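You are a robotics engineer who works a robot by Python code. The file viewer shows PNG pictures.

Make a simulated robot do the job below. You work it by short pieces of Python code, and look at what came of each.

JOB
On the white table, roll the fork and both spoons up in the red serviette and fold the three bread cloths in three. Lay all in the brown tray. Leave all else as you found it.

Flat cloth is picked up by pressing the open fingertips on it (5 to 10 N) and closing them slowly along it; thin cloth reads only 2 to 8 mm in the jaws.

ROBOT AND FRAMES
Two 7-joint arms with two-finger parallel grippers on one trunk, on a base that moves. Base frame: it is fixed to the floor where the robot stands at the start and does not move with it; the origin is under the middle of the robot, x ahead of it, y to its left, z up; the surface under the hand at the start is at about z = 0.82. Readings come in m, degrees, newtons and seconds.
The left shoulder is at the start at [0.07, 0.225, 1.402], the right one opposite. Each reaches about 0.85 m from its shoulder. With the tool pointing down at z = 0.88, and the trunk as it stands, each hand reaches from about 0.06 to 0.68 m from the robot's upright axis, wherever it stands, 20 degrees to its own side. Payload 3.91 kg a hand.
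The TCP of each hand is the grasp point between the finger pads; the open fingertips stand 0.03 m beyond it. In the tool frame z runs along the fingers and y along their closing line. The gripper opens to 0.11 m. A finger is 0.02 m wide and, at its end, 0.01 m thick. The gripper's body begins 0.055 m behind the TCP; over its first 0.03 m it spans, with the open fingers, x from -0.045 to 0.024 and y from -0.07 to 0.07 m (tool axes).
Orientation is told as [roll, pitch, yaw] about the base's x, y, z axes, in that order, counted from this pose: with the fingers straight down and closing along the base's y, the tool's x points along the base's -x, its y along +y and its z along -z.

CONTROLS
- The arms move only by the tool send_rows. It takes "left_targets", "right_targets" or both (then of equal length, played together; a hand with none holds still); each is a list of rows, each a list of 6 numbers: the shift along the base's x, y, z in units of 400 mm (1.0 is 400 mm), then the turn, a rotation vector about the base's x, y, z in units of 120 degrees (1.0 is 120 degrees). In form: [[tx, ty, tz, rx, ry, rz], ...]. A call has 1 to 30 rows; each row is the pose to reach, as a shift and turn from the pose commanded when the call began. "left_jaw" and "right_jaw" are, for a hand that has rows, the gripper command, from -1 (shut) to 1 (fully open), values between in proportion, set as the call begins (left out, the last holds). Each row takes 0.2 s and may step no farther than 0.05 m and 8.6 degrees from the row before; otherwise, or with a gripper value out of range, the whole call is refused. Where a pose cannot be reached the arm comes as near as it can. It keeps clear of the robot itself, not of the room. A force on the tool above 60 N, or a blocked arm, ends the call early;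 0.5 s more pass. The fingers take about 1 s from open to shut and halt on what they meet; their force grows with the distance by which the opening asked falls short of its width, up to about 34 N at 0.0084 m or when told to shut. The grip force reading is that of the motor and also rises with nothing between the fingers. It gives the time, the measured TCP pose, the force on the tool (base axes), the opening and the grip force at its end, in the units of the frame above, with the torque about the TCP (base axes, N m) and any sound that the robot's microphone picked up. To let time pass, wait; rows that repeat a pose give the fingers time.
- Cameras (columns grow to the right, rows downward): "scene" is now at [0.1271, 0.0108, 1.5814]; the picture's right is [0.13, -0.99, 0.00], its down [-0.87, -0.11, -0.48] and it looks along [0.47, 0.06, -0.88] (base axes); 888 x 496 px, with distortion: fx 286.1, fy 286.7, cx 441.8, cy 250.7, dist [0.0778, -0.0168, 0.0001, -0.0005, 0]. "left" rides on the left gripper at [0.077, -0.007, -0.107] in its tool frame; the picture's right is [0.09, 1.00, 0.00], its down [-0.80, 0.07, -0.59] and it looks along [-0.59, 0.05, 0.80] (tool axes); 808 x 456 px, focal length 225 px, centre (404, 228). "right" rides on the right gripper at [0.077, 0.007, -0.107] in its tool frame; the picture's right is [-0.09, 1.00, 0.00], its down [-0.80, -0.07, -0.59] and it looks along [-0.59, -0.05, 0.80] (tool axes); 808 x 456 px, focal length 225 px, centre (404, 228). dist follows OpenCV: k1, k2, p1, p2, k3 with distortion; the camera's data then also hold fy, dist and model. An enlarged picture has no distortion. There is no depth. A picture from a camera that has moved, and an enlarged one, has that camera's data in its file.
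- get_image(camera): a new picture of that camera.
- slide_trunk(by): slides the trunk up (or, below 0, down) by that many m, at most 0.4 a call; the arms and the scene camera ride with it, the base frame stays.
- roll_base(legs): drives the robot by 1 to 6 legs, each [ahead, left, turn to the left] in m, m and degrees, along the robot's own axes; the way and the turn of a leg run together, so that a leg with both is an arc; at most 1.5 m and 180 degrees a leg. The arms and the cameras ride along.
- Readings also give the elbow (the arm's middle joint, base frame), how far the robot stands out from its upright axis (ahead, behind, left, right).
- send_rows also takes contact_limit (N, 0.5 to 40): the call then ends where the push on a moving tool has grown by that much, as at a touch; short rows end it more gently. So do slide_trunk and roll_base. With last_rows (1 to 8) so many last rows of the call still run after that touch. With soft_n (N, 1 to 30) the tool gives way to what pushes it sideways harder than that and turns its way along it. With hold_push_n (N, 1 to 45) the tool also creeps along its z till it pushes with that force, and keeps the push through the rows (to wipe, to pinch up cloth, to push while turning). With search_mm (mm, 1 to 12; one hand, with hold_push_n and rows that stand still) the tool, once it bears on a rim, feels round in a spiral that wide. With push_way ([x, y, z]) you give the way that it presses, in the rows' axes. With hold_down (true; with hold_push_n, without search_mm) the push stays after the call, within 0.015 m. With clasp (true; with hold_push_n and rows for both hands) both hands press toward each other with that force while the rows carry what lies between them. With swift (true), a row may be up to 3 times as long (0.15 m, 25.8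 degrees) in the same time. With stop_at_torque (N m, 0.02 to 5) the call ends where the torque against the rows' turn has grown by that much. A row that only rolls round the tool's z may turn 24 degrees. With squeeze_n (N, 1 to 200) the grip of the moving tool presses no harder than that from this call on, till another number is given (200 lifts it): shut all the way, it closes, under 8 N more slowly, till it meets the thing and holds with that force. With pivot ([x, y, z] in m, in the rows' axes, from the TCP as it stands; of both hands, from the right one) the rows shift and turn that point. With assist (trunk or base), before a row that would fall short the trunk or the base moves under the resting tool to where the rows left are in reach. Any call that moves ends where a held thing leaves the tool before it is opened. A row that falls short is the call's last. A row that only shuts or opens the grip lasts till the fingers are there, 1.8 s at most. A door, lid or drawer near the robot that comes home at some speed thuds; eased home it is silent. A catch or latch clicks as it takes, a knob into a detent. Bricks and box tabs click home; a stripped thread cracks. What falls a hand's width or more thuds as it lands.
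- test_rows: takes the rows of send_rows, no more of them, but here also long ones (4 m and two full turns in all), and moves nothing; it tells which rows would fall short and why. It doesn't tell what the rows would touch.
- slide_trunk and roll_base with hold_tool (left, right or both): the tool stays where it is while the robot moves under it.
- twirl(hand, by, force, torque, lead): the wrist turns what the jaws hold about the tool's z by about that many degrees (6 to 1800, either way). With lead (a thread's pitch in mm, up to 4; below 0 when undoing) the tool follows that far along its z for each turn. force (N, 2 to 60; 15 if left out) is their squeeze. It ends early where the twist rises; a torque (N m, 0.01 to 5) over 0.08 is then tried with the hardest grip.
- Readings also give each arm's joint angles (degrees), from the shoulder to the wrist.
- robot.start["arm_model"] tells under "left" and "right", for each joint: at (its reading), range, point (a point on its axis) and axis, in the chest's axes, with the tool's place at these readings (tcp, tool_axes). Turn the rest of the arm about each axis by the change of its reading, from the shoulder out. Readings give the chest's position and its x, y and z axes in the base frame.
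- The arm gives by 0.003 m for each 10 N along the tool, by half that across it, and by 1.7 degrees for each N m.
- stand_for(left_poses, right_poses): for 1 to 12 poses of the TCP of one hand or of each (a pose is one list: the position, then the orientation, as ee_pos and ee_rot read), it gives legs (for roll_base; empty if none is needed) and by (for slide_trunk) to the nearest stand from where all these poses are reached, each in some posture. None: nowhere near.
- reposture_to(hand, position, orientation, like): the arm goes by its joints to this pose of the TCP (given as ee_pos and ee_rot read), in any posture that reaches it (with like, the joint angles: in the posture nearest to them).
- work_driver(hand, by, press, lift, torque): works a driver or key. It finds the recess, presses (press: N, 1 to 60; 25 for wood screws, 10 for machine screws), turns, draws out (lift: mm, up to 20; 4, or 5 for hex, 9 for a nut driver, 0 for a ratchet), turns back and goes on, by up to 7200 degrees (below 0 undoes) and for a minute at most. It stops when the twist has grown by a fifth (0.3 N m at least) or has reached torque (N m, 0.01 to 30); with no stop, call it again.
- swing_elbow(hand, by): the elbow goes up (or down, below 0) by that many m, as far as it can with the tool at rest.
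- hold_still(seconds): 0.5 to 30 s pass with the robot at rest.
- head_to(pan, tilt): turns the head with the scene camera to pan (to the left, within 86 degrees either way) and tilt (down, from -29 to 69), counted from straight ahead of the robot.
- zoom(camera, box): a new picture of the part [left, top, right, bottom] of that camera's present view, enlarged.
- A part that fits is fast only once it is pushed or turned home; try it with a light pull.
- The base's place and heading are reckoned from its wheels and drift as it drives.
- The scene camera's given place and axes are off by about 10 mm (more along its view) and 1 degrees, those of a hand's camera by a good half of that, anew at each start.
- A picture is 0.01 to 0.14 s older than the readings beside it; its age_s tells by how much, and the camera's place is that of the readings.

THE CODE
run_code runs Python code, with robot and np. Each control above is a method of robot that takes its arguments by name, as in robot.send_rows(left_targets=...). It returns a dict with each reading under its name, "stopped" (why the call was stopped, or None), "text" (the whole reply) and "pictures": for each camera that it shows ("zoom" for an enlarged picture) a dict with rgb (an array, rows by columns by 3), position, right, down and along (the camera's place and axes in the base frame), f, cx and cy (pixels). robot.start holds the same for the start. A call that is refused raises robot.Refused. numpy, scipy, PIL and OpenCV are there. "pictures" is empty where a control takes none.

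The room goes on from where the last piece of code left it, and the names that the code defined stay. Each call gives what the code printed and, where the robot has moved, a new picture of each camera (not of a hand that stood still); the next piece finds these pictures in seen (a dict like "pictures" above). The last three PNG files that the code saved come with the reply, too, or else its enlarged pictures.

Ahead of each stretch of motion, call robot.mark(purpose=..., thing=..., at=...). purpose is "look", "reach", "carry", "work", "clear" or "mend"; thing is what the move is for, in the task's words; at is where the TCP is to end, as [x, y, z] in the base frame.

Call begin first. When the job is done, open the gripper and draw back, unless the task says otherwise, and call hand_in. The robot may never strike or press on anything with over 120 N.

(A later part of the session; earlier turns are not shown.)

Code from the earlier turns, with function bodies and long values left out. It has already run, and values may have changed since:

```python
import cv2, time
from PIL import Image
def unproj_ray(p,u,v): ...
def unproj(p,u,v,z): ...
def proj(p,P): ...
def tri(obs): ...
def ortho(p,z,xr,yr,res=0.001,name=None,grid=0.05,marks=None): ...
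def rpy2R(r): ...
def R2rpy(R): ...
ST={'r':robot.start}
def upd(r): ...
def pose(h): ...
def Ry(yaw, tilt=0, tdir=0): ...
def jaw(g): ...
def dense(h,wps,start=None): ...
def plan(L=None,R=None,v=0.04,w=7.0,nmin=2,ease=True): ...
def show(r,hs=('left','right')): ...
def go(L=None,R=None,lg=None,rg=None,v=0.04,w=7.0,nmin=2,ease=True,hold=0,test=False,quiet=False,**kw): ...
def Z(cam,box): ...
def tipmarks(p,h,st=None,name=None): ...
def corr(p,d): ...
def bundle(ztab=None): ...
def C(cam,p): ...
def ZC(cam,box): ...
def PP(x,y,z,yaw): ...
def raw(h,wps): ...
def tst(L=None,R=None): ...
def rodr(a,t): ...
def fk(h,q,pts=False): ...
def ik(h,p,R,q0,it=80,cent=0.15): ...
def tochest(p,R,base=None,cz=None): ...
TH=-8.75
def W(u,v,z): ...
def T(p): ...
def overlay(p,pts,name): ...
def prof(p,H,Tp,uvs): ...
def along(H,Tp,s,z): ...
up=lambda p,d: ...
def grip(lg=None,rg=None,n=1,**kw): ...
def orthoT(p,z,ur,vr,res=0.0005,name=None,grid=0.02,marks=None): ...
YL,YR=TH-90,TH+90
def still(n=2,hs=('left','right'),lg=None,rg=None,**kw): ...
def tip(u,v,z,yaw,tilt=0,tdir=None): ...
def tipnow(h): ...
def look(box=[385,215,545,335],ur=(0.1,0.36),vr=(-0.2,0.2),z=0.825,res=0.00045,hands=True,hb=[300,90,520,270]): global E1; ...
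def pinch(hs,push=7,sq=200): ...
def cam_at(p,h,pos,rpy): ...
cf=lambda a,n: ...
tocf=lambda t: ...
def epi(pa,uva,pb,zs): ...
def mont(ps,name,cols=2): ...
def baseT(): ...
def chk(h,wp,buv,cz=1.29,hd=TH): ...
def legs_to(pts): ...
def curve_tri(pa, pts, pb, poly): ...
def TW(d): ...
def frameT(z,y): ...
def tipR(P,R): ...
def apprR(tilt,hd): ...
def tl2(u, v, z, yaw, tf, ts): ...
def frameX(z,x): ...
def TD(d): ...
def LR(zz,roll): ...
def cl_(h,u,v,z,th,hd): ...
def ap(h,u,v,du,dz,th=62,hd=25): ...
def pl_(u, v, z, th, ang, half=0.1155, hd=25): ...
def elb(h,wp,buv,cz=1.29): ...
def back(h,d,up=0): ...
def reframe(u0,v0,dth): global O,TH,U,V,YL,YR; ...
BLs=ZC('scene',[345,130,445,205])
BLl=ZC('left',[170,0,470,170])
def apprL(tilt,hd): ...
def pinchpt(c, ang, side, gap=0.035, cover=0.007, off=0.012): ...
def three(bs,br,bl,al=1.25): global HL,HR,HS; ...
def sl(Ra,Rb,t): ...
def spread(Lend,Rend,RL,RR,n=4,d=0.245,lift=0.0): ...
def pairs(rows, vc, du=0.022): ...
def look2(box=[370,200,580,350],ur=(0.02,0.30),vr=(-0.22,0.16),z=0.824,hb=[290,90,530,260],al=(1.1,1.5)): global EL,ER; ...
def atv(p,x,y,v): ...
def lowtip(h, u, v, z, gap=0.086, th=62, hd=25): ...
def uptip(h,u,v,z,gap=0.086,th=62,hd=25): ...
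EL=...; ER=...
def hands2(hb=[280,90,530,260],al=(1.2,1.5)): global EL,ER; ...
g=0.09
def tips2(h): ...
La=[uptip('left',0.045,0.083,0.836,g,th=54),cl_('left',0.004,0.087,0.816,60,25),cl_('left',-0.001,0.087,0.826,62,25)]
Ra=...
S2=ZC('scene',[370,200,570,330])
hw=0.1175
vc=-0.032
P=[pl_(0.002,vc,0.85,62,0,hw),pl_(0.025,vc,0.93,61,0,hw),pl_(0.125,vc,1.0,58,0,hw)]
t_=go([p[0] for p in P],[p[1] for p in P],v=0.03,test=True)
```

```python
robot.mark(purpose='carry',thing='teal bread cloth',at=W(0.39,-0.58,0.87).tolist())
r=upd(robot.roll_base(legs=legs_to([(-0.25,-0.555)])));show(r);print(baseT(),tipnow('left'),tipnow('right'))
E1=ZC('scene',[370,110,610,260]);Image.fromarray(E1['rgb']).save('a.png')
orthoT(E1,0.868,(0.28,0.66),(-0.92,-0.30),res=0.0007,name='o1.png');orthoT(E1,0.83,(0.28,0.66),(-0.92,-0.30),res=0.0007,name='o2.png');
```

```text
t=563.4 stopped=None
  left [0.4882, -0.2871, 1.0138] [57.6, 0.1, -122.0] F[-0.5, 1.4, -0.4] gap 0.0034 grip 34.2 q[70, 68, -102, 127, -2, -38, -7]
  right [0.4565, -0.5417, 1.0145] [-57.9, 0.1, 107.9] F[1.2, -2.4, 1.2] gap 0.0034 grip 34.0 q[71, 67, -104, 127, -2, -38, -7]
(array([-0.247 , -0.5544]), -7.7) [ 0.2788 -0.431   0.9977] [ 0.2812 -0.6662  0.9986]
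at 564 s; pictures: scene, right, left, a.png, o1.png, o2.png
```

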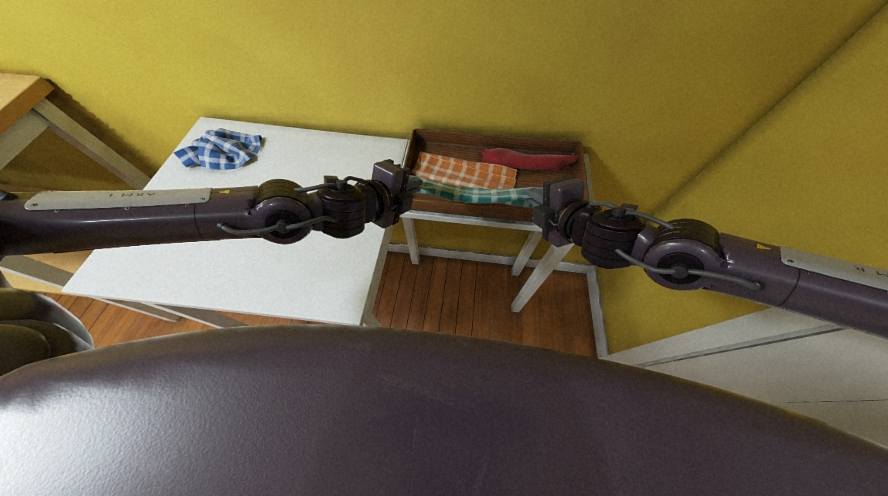

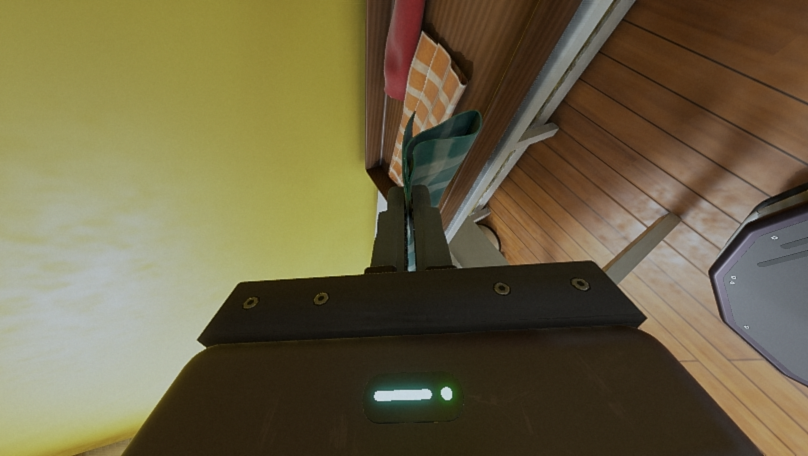

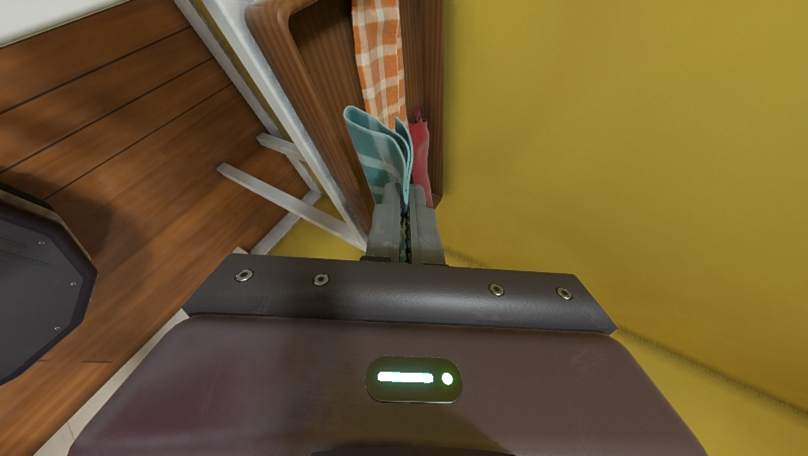

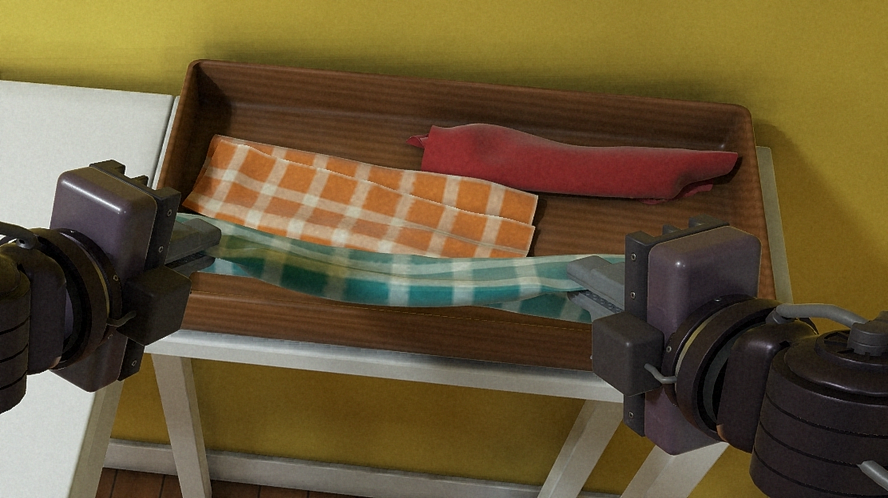

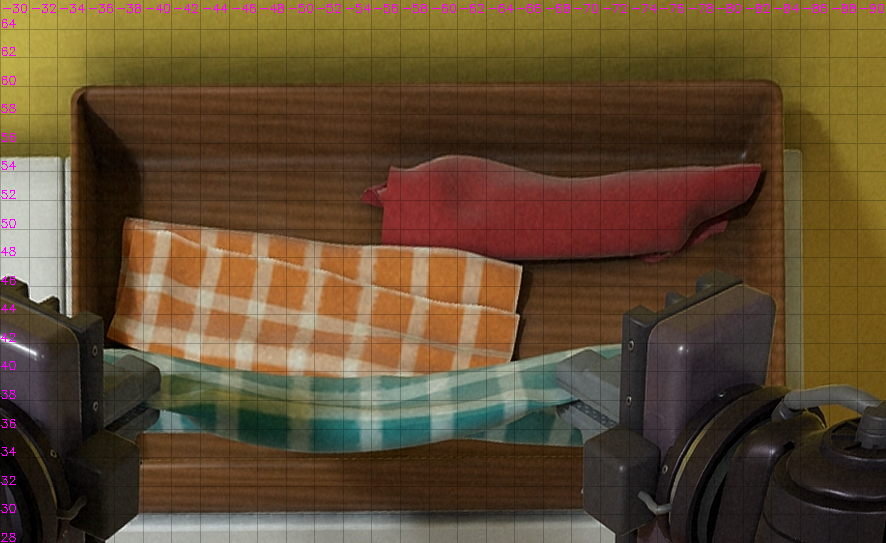

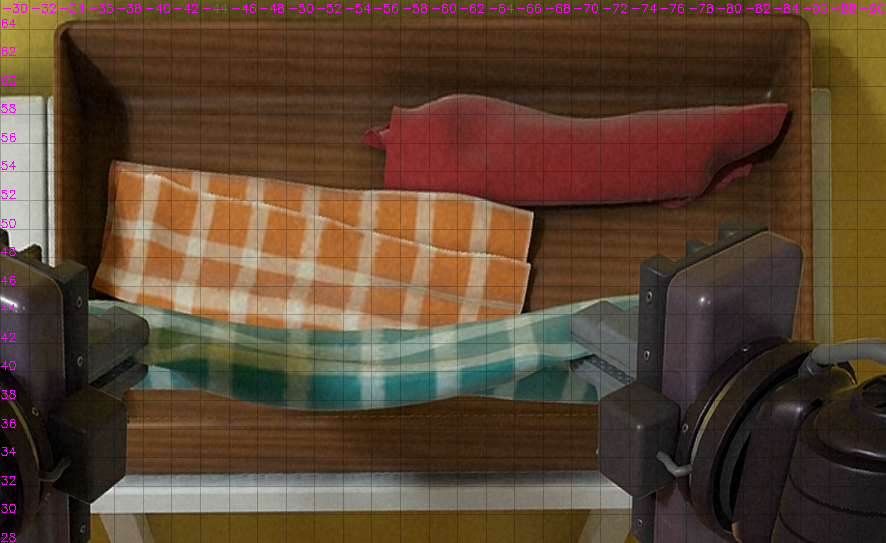

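```python
hands2([280,40,530,240])
tl_,tr_=tipnow('left'),tipnow('right')
print(atv(EL,275,152,tl_[1]+0.024)-tl_,atv(EL,381,176,tl_[1]+0.03)-tl_)
print(atv(ER,575,168,tr_[1]-0.024)-tr_,atv(ER,428,161,tr_[1]-0.03)-tr_)
vc=-0.671
P=[pl_(0.38,-0.62,0.985,57,0,hw),pl_(0.468,vc,0.945,55,0,hw),pl_(0.470,vc,0.912,52,0,hw),pl_(0.438,vc,0.893,44,0,hw),pl_(0.412,vc,0.868,35,0,hw),pl_(0.397,vc,0.845,27,0,hw)]
t_=go([p[0] for p in P],[p[1] for p in P],v=0.03,test=True)
def bodylow(w):
    p,R=w;pts=[p+R@np.array([x,y,z]) for x in (-0.045,0.024) for y in (-0.07,0.07) for z in (-0.055,-0.085)]
    q=np.array([T(x) for x in pts]);return q[q[:,2].argmin()].round(3)
for p in P: print(bodylow(p[0]),bodylow(p[1]))
```

```text
[ 0.0466  0.024  -0.0785] [ 0.0387  0.03   -0.0265]
[ 0.0343 -0.024  -0.0827] [ 0.0452 -0.03   -0.0271]
14 rows: every row is in reach
[ 0.262 -0.497  0.973] [ 0.262 -0.743  0.973]
[ 0.349 -0.548  0.936] [ 0.349 -0.794  0.936]
[ 0.351 -0.548  0.909] [ 0.351 -0.794  0.909]
[ 0.32  -0.548  0.906] [ 0.32  -0.794  0.906]
[ 0.297 -0.549  0.897] [ 0.297 -0.793  0.897]
[ 0.286 -0.552  0.889] [ 0.286 -0.79   0.889]
at 564 s; pictures: scene, a.png, b.png
```

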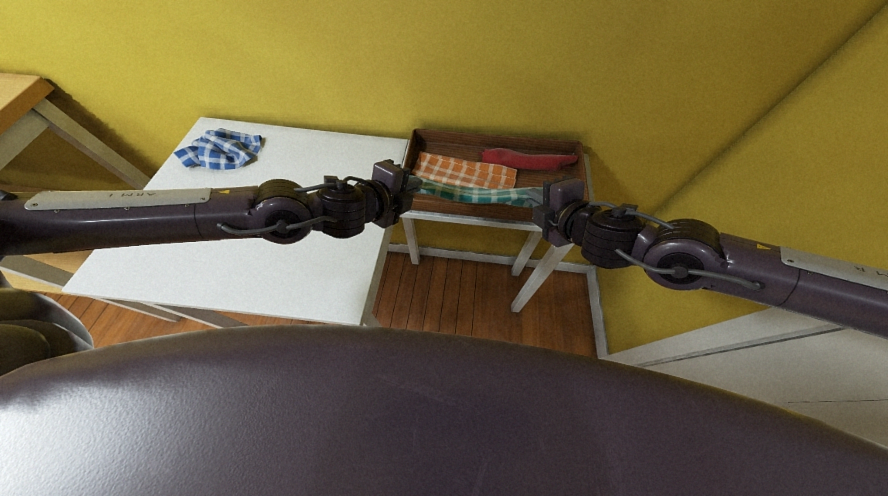

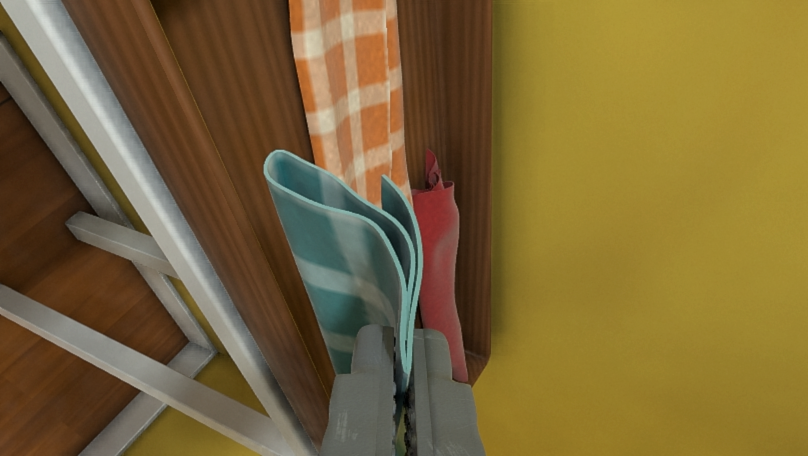

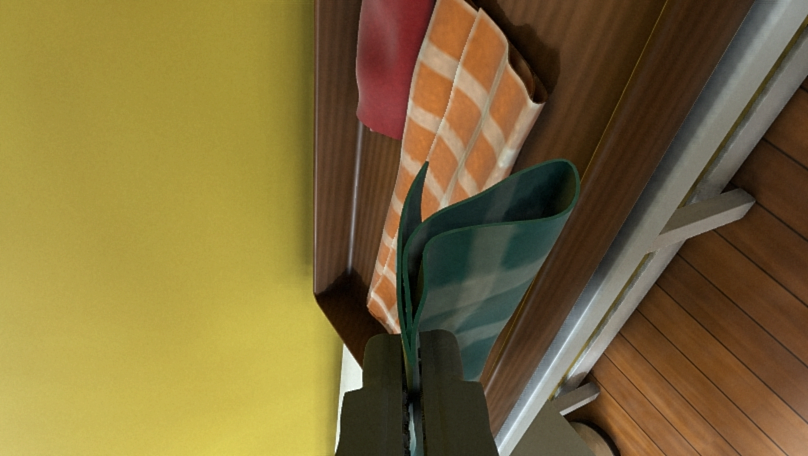

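```python
P=[pl_(0.38,-0.62,0.988,57,0,hw),pl_(0.452,vc,0.95,56,0,hw),pl_(0.456,vc,0.912,54,0,hw),pl_(0.429,vc,0.889,45,0,hw),pl_(0.409,vc,0.866,35,0,hw),pl_(0.396,vc,0.845,28,0,hw)]
for p in P: print(bodylow(p[0]),end=' ')
t_=go([p[0] for p in P],[p[1] for p in P],v=0.03,test=True)
if 'every row' in t_['text']:
    robot.mark(purpose='carry',thing='teal bread cloth',at=P[-1][0][0].tolist())
    go([p[0] for p in P[:3]],[p[1] for p in P[:3]],v=0.035)
    go([p[0] for p in P[3:]],[p[1] for p in P[3:]],v=0.015,w=4.5)
    print(tipnow('left'),tipnow('right'),ST['r']['stands out'])
    hands2([280,60,540,260],al=(1.4,1.6))
    E1=ZC('scene',[370,110,610,260]);orthoT(E1,0.83,(0.28,0.66),(-0.92,-0.30),res=0.0007,name='o2.png');
```

```text
[ 0.262 -0.497  0.976] [ 0.334 -0.548  0.939] [ 0.337 -0.548  0.905] [ 0.311 -0.548  0.9  ] [ 0.294 -0.549  0.895] [ 0.285 -0.551  0.887] 14 rows: every row is in reach
t=566.5 stopped=None
  left [0.6482, -0.4324, 0.9302] [53.9, 0.0, -122.7] F[1.1, 0.7, -1.0] gap 0.0034 grip 33.7 q[68, 25, -97, 75, -12, -28, 1]
  right [0.6144, -0.6857, 0.9297] [-54.0, 0.1, 107.5] F[3.1, -2.5, 1.5] gap 0.0034 grip 34.1 q[71, 53, -102, 80, -7, -5, -5]
  >> left joints allow a turn about the tool's z of: [220.0, -220.0] | right joints allow a turn about the tool's z of: [280.0, -190.0] (14s real)
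t=568.6 stopped=None
  left [0.598, -0.4295, 0.8721] [28.1, -0.1, -122.3] F[0.2, 1.2, 0.0] gap 0.0034 grip 33.9 q[68, 15, -90, 64, -46, -24, 12]
  right [0.5651, -0.6738, 0.8717] [-27.9, -0.2, 107.2] F[2.4, 0.6, -0.3] gap 0.0034 grip 33.9 q[75, 45, -103, 76, -36, -7, 3]
  >> left joints allow a turn about the tool's z of: [230.0, -250.0] | right joints allow a turn about the tool's z of: [290.0, -200.0] (17s real)
[ 0.3964 -0.553   0.8456] [ 0.3962 -0.7876  0.8452] [0.66, 0.26, 0.35, 0.5]
at 569 s; pictures: scene, right, left, a.png, b.png, o2.png
```

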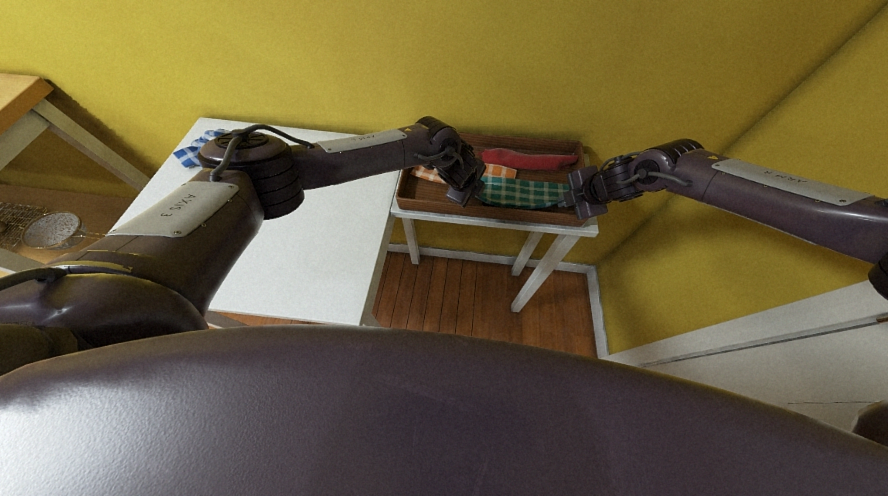

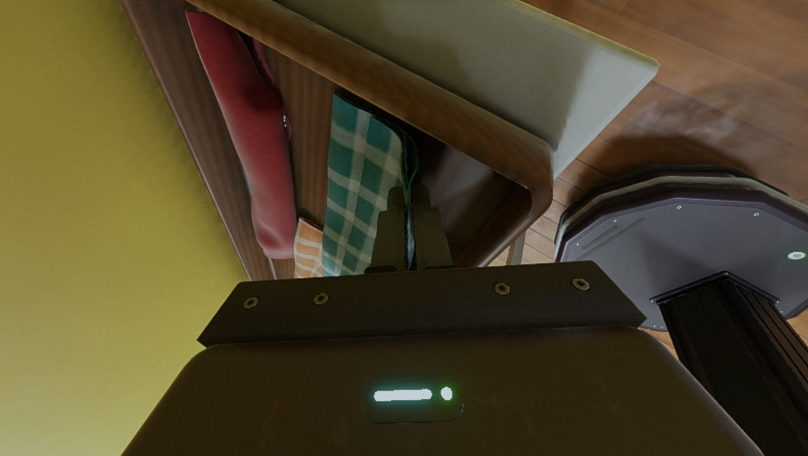

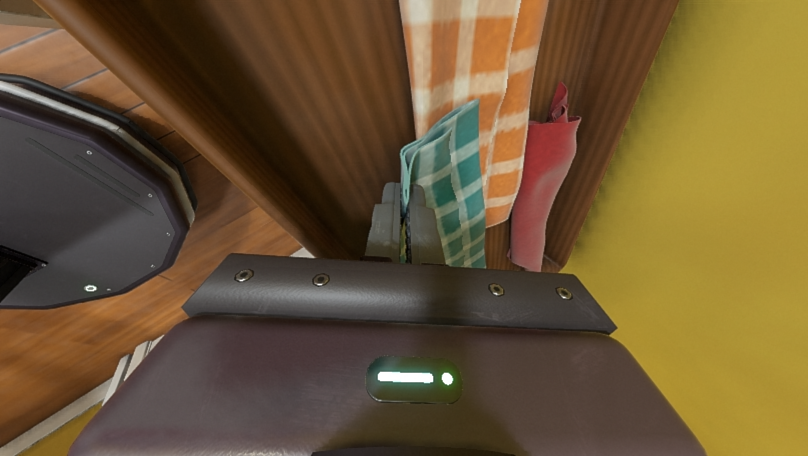

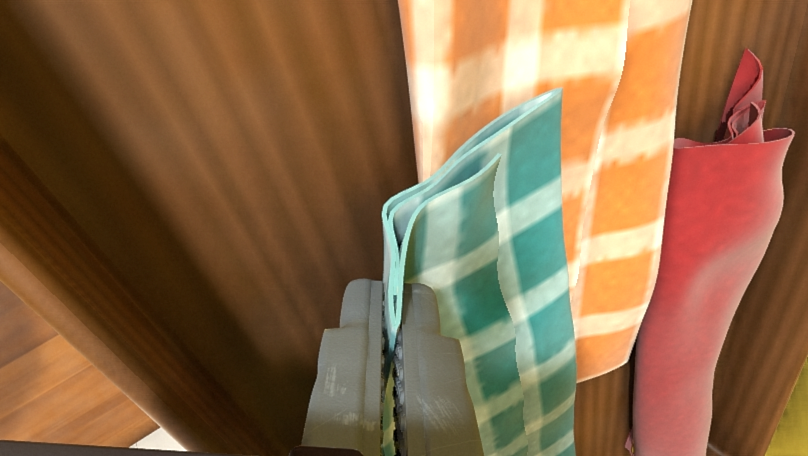

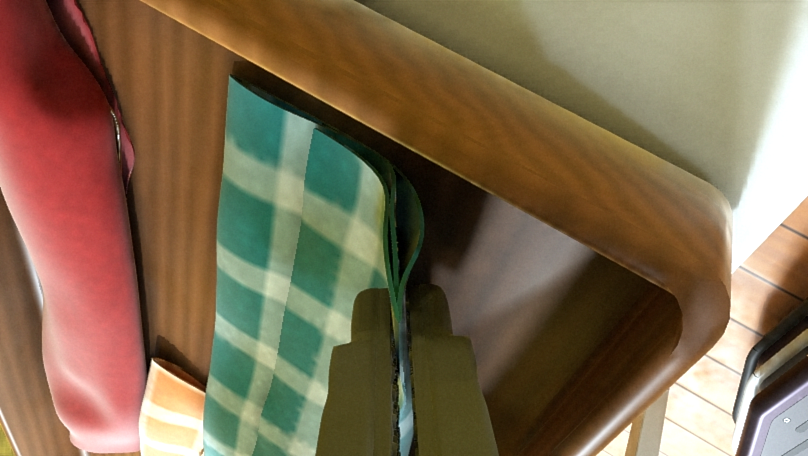

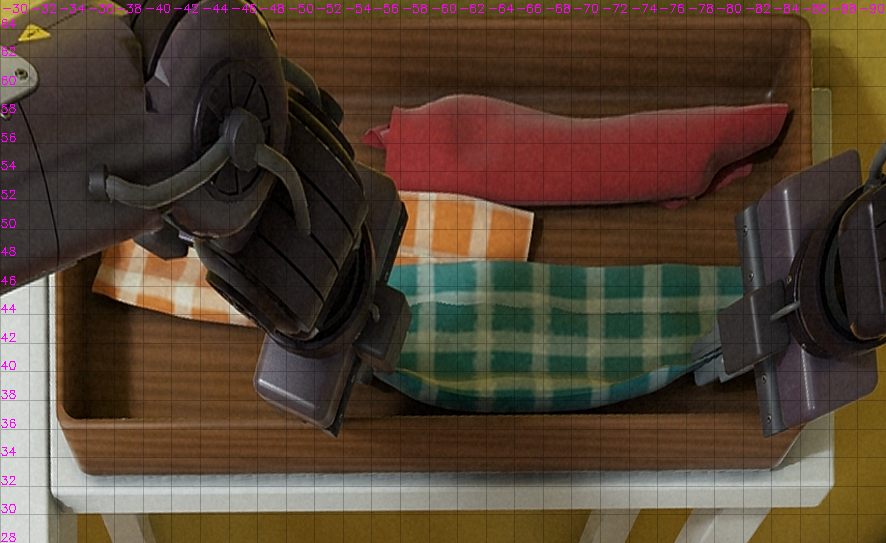

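```python
robot.mark(purpose='clear',thing='teal bread cloth',at=back('left',0.14)[0].tolist())
grip(0.024,0.024)
go([back('left',0.033)],[back('right',0.033)],v=0.015)
go([back('left',0.11)],[back('right',0.11)],v=0.04)
hands2([260,10,560,230],al=(1.4,1.6))
E1=ZC('scene',[370,110,610,260]);orthoT(E1,0.83,(0.28,0.66),(-0.92,-0.30),res=0.0007,name='o2.png');
```

```text
t=569.3 stopped=None
  left [0.5982, -0.4292, 0.8719] [28.0, -0.1, -122.8] F[1.2, 2.6, -1.6] gap 0.0243 grip 0.1 q[68, 15, -90, 64, -46, -24, 11]
  right [0.5651, -0.6739, 0.8713] [-27.8, -0.2, 107.2] F[0.9, -0.3, -0.2] gap 0.0243 grip 0.0 q[75, 45, -103, 76, -36, -7, 3]
t=571.2 stopped=None
  left [0.5844, -0.4215, 0.9003] [28.0, -0.1, -122.8] F[1.6, 0.8, -0.7] gap 0.0243 grip 0.1 q[70, 19, -90, 72, -50, -26, 16]
  right [0.5504, -0.6782, 0.9003] [-27.8, -0.2, 107.2] F[3.3, 0.6, -1.0] gap 0.0243 grip 0.1 q[78, 50, -102, 82, -40, -8, 4]
  >> left joints allow a turn about the tool's z of: [230.0, -260.0] | right joints allow a turn about the tool's z of: [280.0, -200.0] (5s real)
t=572.5 stopped=None
  left [0.5414, -0.3936, 0.998] [28.0, -0.1, -122.8] F[0.8, 3.4, 0.3] gap 0.0243 grip 0.1 q[76, 29, -82, 93, -67, -28, 30]
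  right [0.5017, -0.6946, 0.9975] [-27.9, -0.2, 107.1] F[1.8, -0.1, -1.8] gap 0.0243 grip 0.1 q[88, 64, -99, 101, -52, -8, 10]
  >> left joints allow a turn about the tool's z of: [230.0, -160.0] | right joints allow a turn about the tool's z of: [170.0, -190.0] (1s real)
at 572 s; pictures: scene, right, left, a.png, b.png, o2.png
```

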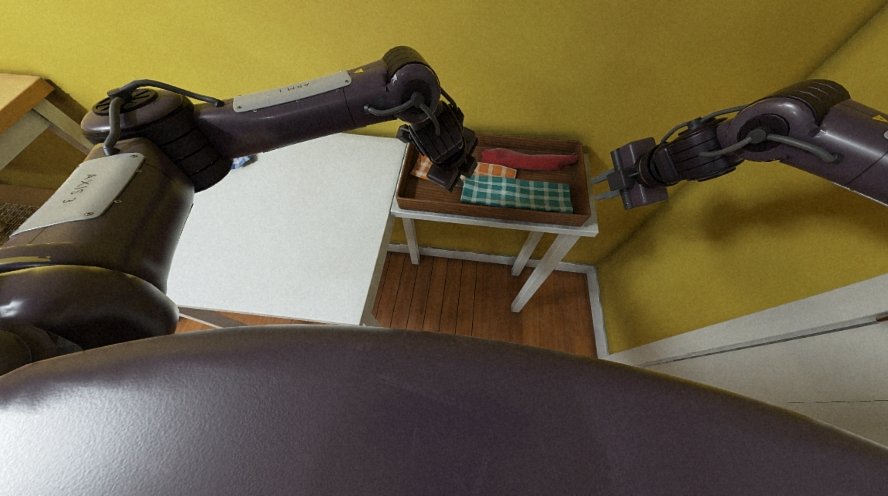

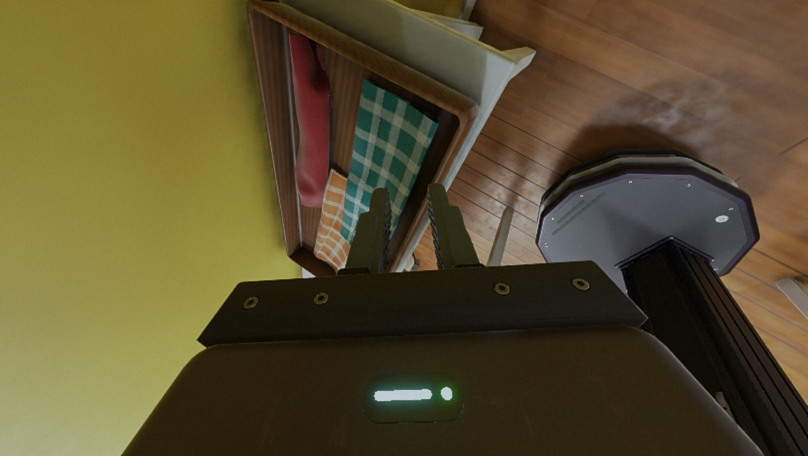

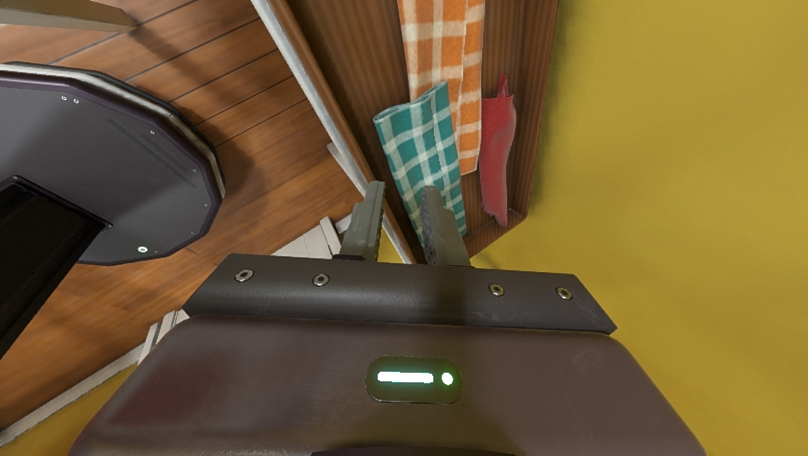

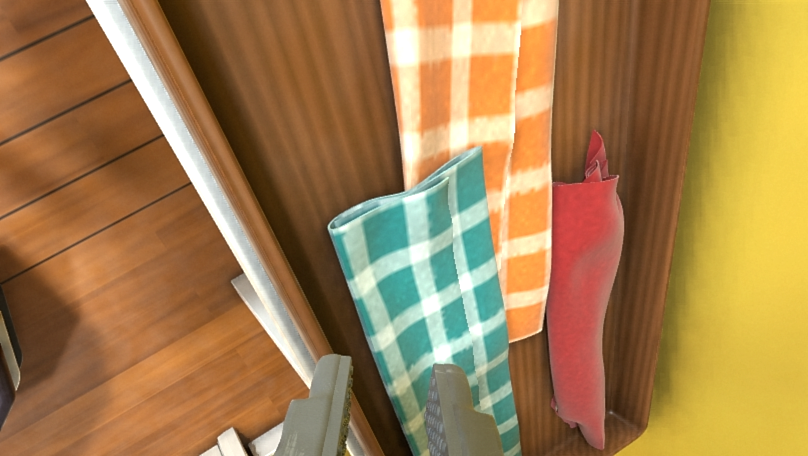

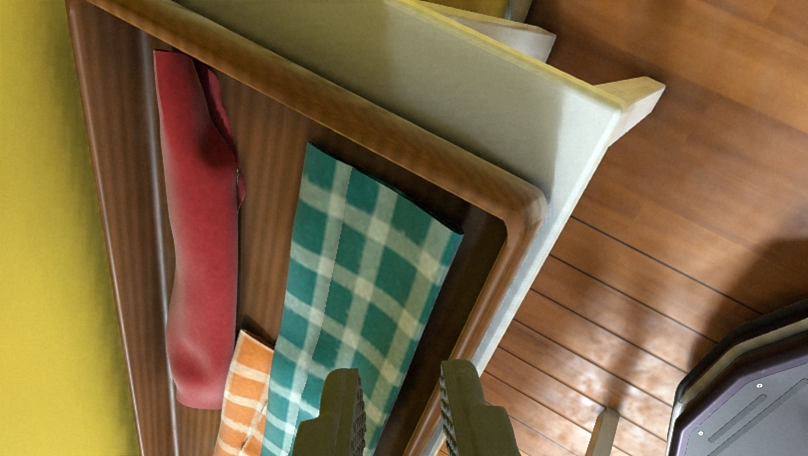

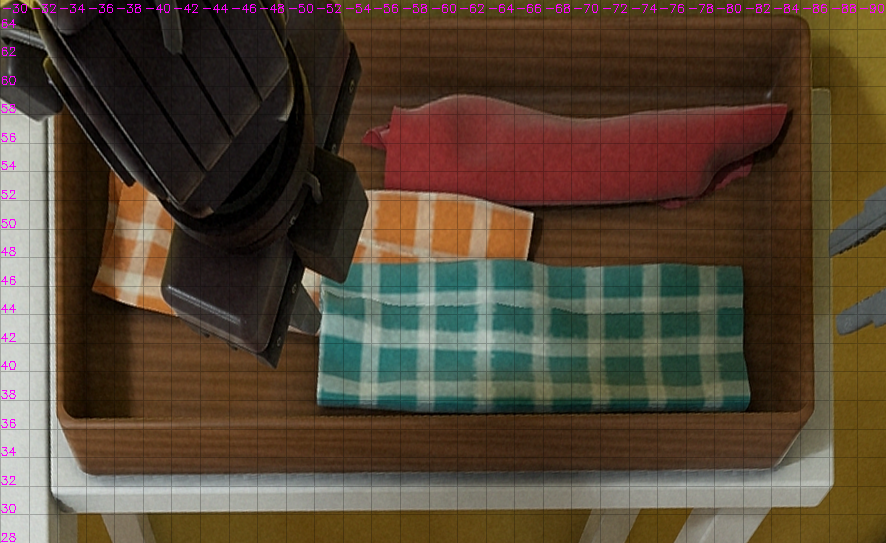

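```python
Image.fromarray(BLs['rgb']).save('a.png');Image.fromarray(BLl['rgb']).save('b.png')
a=orthoT(BLs,0.822,(0.36,0.58),(0.08,0.33),res=0.0004);b=orthoT(BLl,0.822,(0.36,0.58),(0.08,0.33),res=0.0004)
Image.fromarray(np.hstack([a,b])).save('o1.png')
```

```text
at 572 s; pictures: a.png, b.png, o1.png
```

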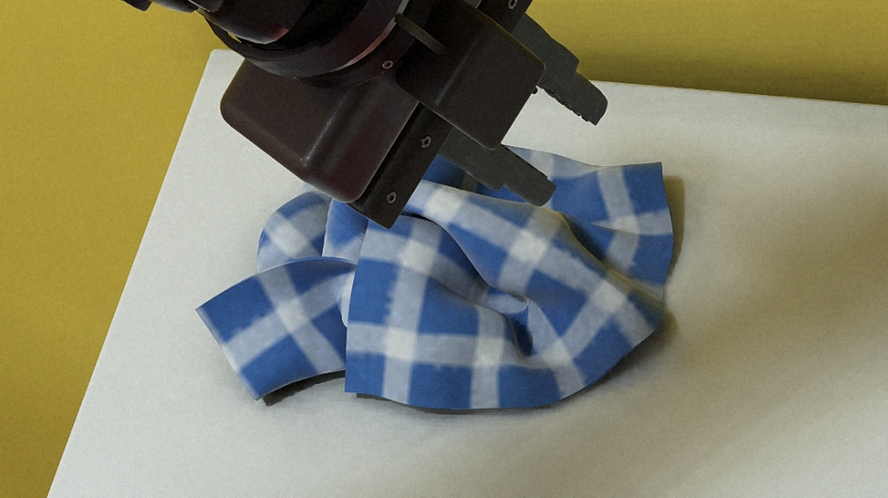

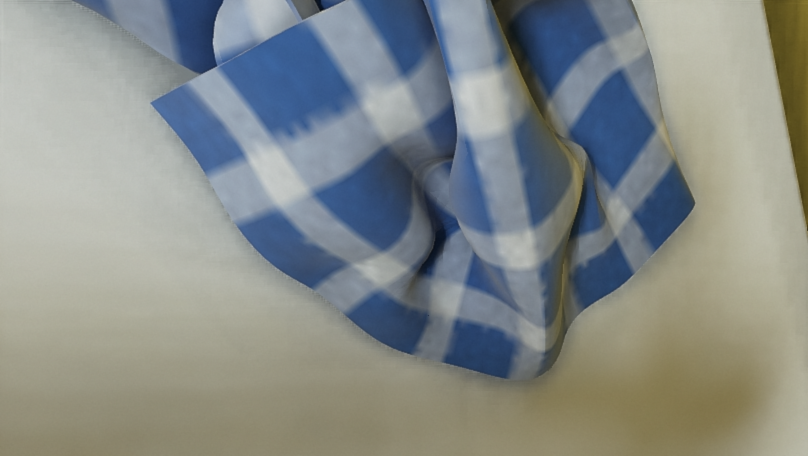

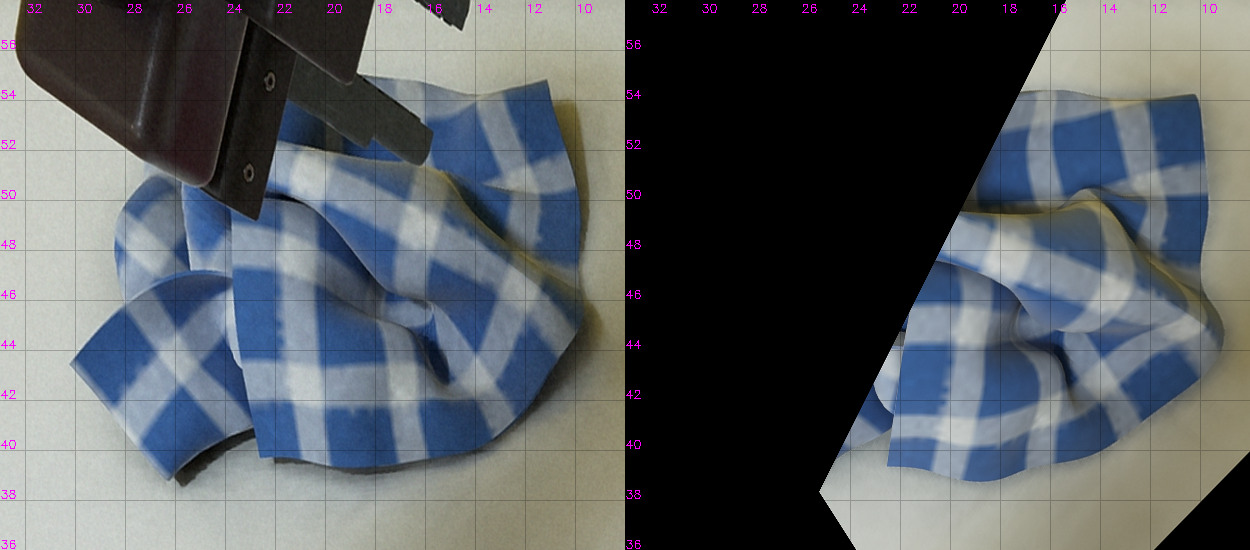

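```python
robot.mark(purpose='reach',thing='blue bread cloth',at=W(0.405,0.20,0.853).tolist())
r=upd(robot.roll_base(legs=legs_to([(-0.335,-0.27),(-0.222,0.0)])));show(r);print(baseT())
S=C('scene',robot.get_image(camera='scene')['pictures']['scene'])
orthoT(S,0.82,(-0.04,0.64),(-0.42,0.42),res=0.0008,name='o1.png',grid=0.05);
```

```text
t=576.7 stopped=None
  left [0.6365, 0.1611, 0.9976] [28.0, -0.1, -122.3] F[-0.4, 1.6, 0.9] gap 0.0243 grip 0.0 q[76, 29, -82, 93, -67, -28, 30]
  right [0.5997, -0.1402, 0.9981] [-27.9, -0.1, 107.7] F[0.9, 0.2, -0.5] gap 0.0243 grip 0.1 q[88, 64, -98, 101, -52, -8, 10]
(array([-0.2236,  0.0069]), -7.0)
at 577 s; pictures: scene, right, left, o1.png
```

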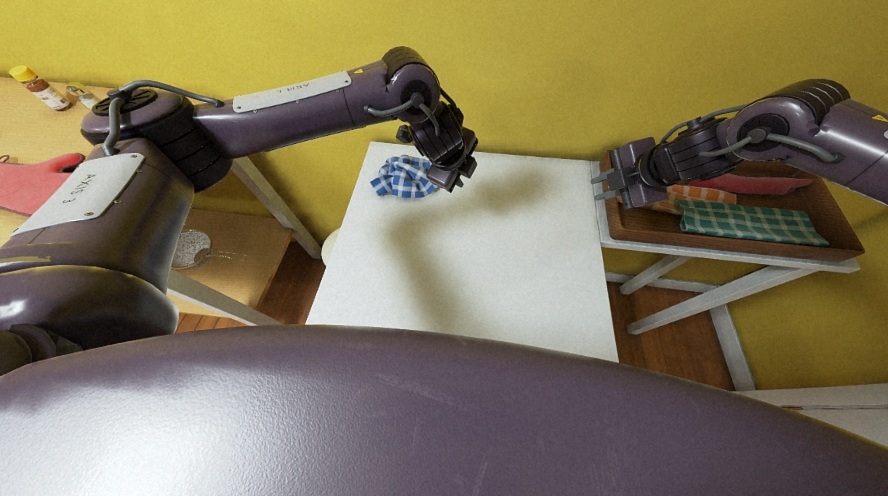

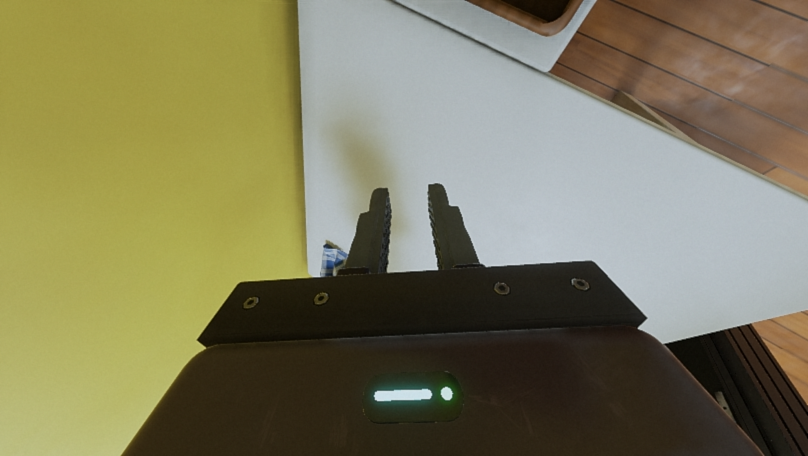

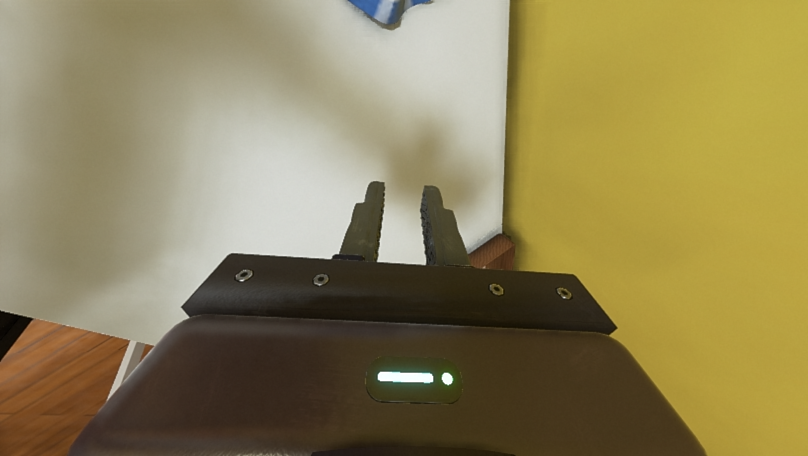

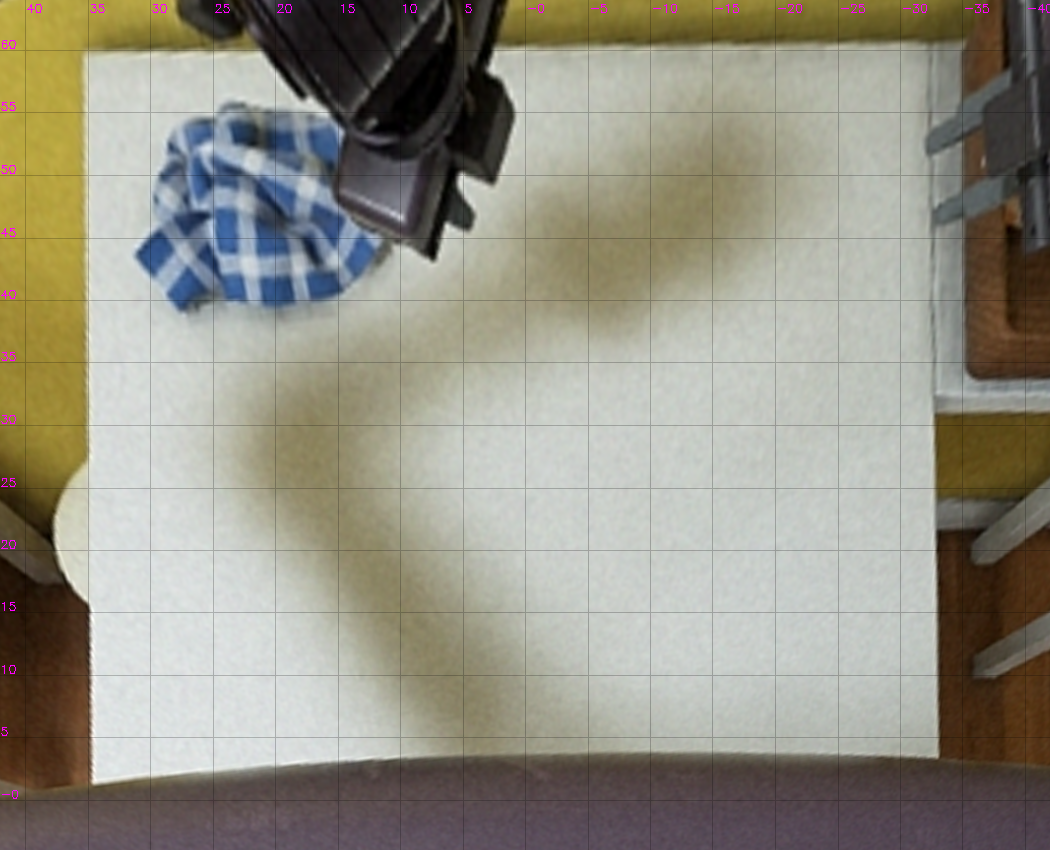

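```python
reframe(0.003,0.007,0.7);print(TH,baseT())
BS=ZC('scene',[360,145,450,210]);orthoT(BS,0.823,(0.36,0.52),(0.10,0.32),res=0.00025,name='o1.png',grid=0.01);print(tipnow('left'),tipnow('right'))
```

```text
-6.95 (array([-0.2266,  0.0027]), -7.0)
[0.3532 0.0262 0.9711] [ 0.3532 -0.2654  0.9716]
at 577 s; pictures: o1.png
```

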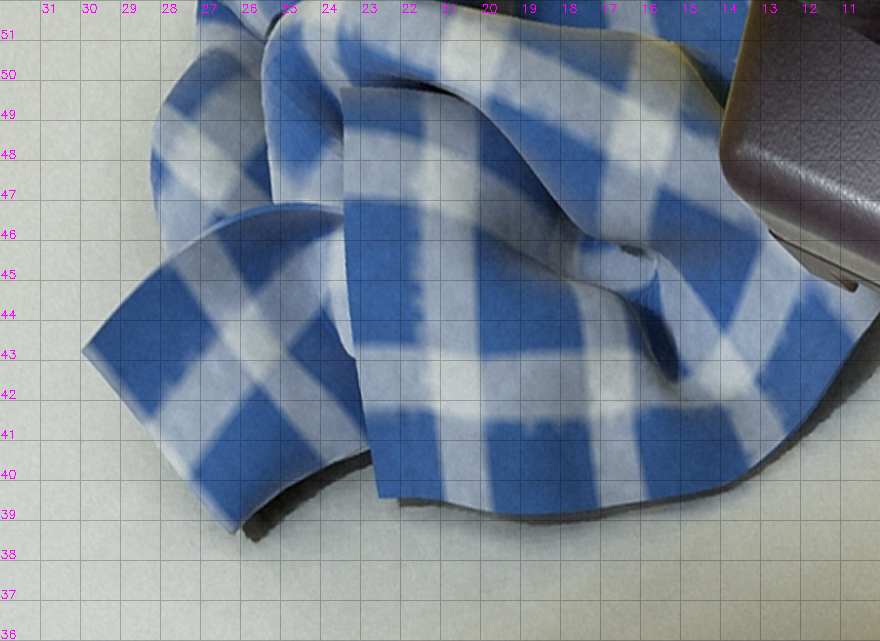

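```python
pc=np.array([0.398,0.1995]);yw=TH+5
Lw=[tip(0.372,0.09,0.965,TH-75,17,TH-25),tip(0.385,0.17,0.925,TH-30,6,TH),tip(*pc,0.868,yw)]
Rw=[tipR((0.30,-0.24,0.99),Ry(TH+95,45,TH+35)),tipR((0.25,-0.21,0.99),Ry(TH+80,60,TH+52)),tipR((0.21,-0.18,0.985),apprR(70,64))]
t_=go(Lw,Rw,v=0.04,w=8.2,test=True)
lift=[tip(0.385,0.195,0.86,TH-10),tip(0.33,0.17,0.91,TH-55,3,TH),tip(0.30,0.12,1.02,TH-105,15,TH),tip(0.30,0.08,1.15,TH-150,36,TH-8),tip(0.31,0.06,1.20,YL-105,50,TH-15)]
t2=tst(Lw+[tip(*pc,0.823,yw)]+lift,None)
```

```text
17 rows: every row is in reach
every row is in reach
at 577 s; pictures: scene
```

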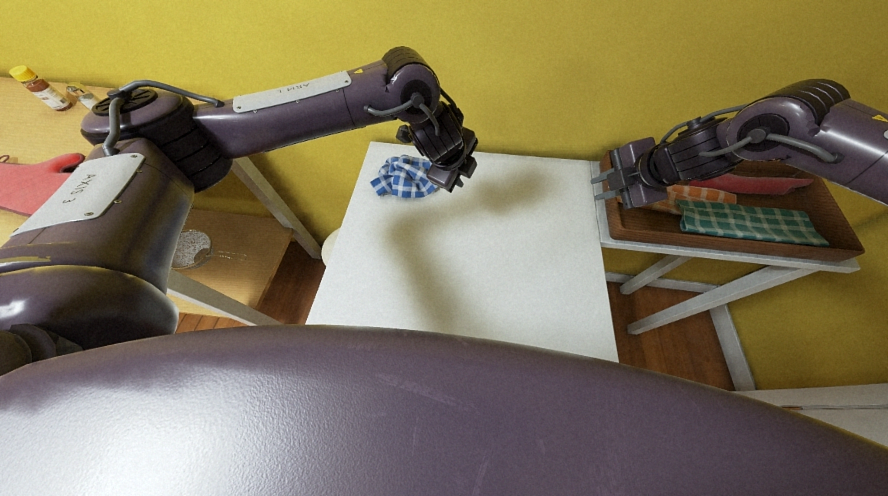

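```python
robot.mark(purpose='reach',thing='blue bread cloth',at=tip(*pc,0.823,yw)[0].tolist())
go(Lw,Rw,lg=0.035,rg=0.036,v=0.04,w=8.2)
print(tipnow('left'))
BL=ZC('left',[290,80,520,250]);Image.fromarray(BL['rgb']).save('a.png')
BR=ZC('right',[150,90,390,230]);Image.fromarray(cv2.convertScaleAbs(BR['rgb'],alpha=1.4)).save('b.png')
orthoT(BL,0.823,(0.36,0.46),(0.15,0.28),res=0.0002,name='o1.png',marks=[pc],grid=0.01);
```

```text
t=580.6 stopped=None
  left [0.7142, 0.3203, 0.8979] [0.2, -0.2, -1.9] F[1.1, 2.4, 0.0] gap 0.0353 grip 0.2 q[78, 16, -93, 38, -76, -2, 117]
  right [0.4655, -0.0574, 0.9952] [0.1, -70.0, 56.9] F[0.8, -0.3, 1.5] gap 0.0365 grip 0.1 q[65, 87, -106, 117, 2, 28, 55]
  >> left joints allow a turn about the tool's z of: [320.0, -60.0] | right joints allow a turn about the tool's z of: [110.0, -220.0] (3s real)
[0.3985 0.1998 0.8679]
at 581 s; pictures: scene, right, left, a.png, b.png, o1.png
```

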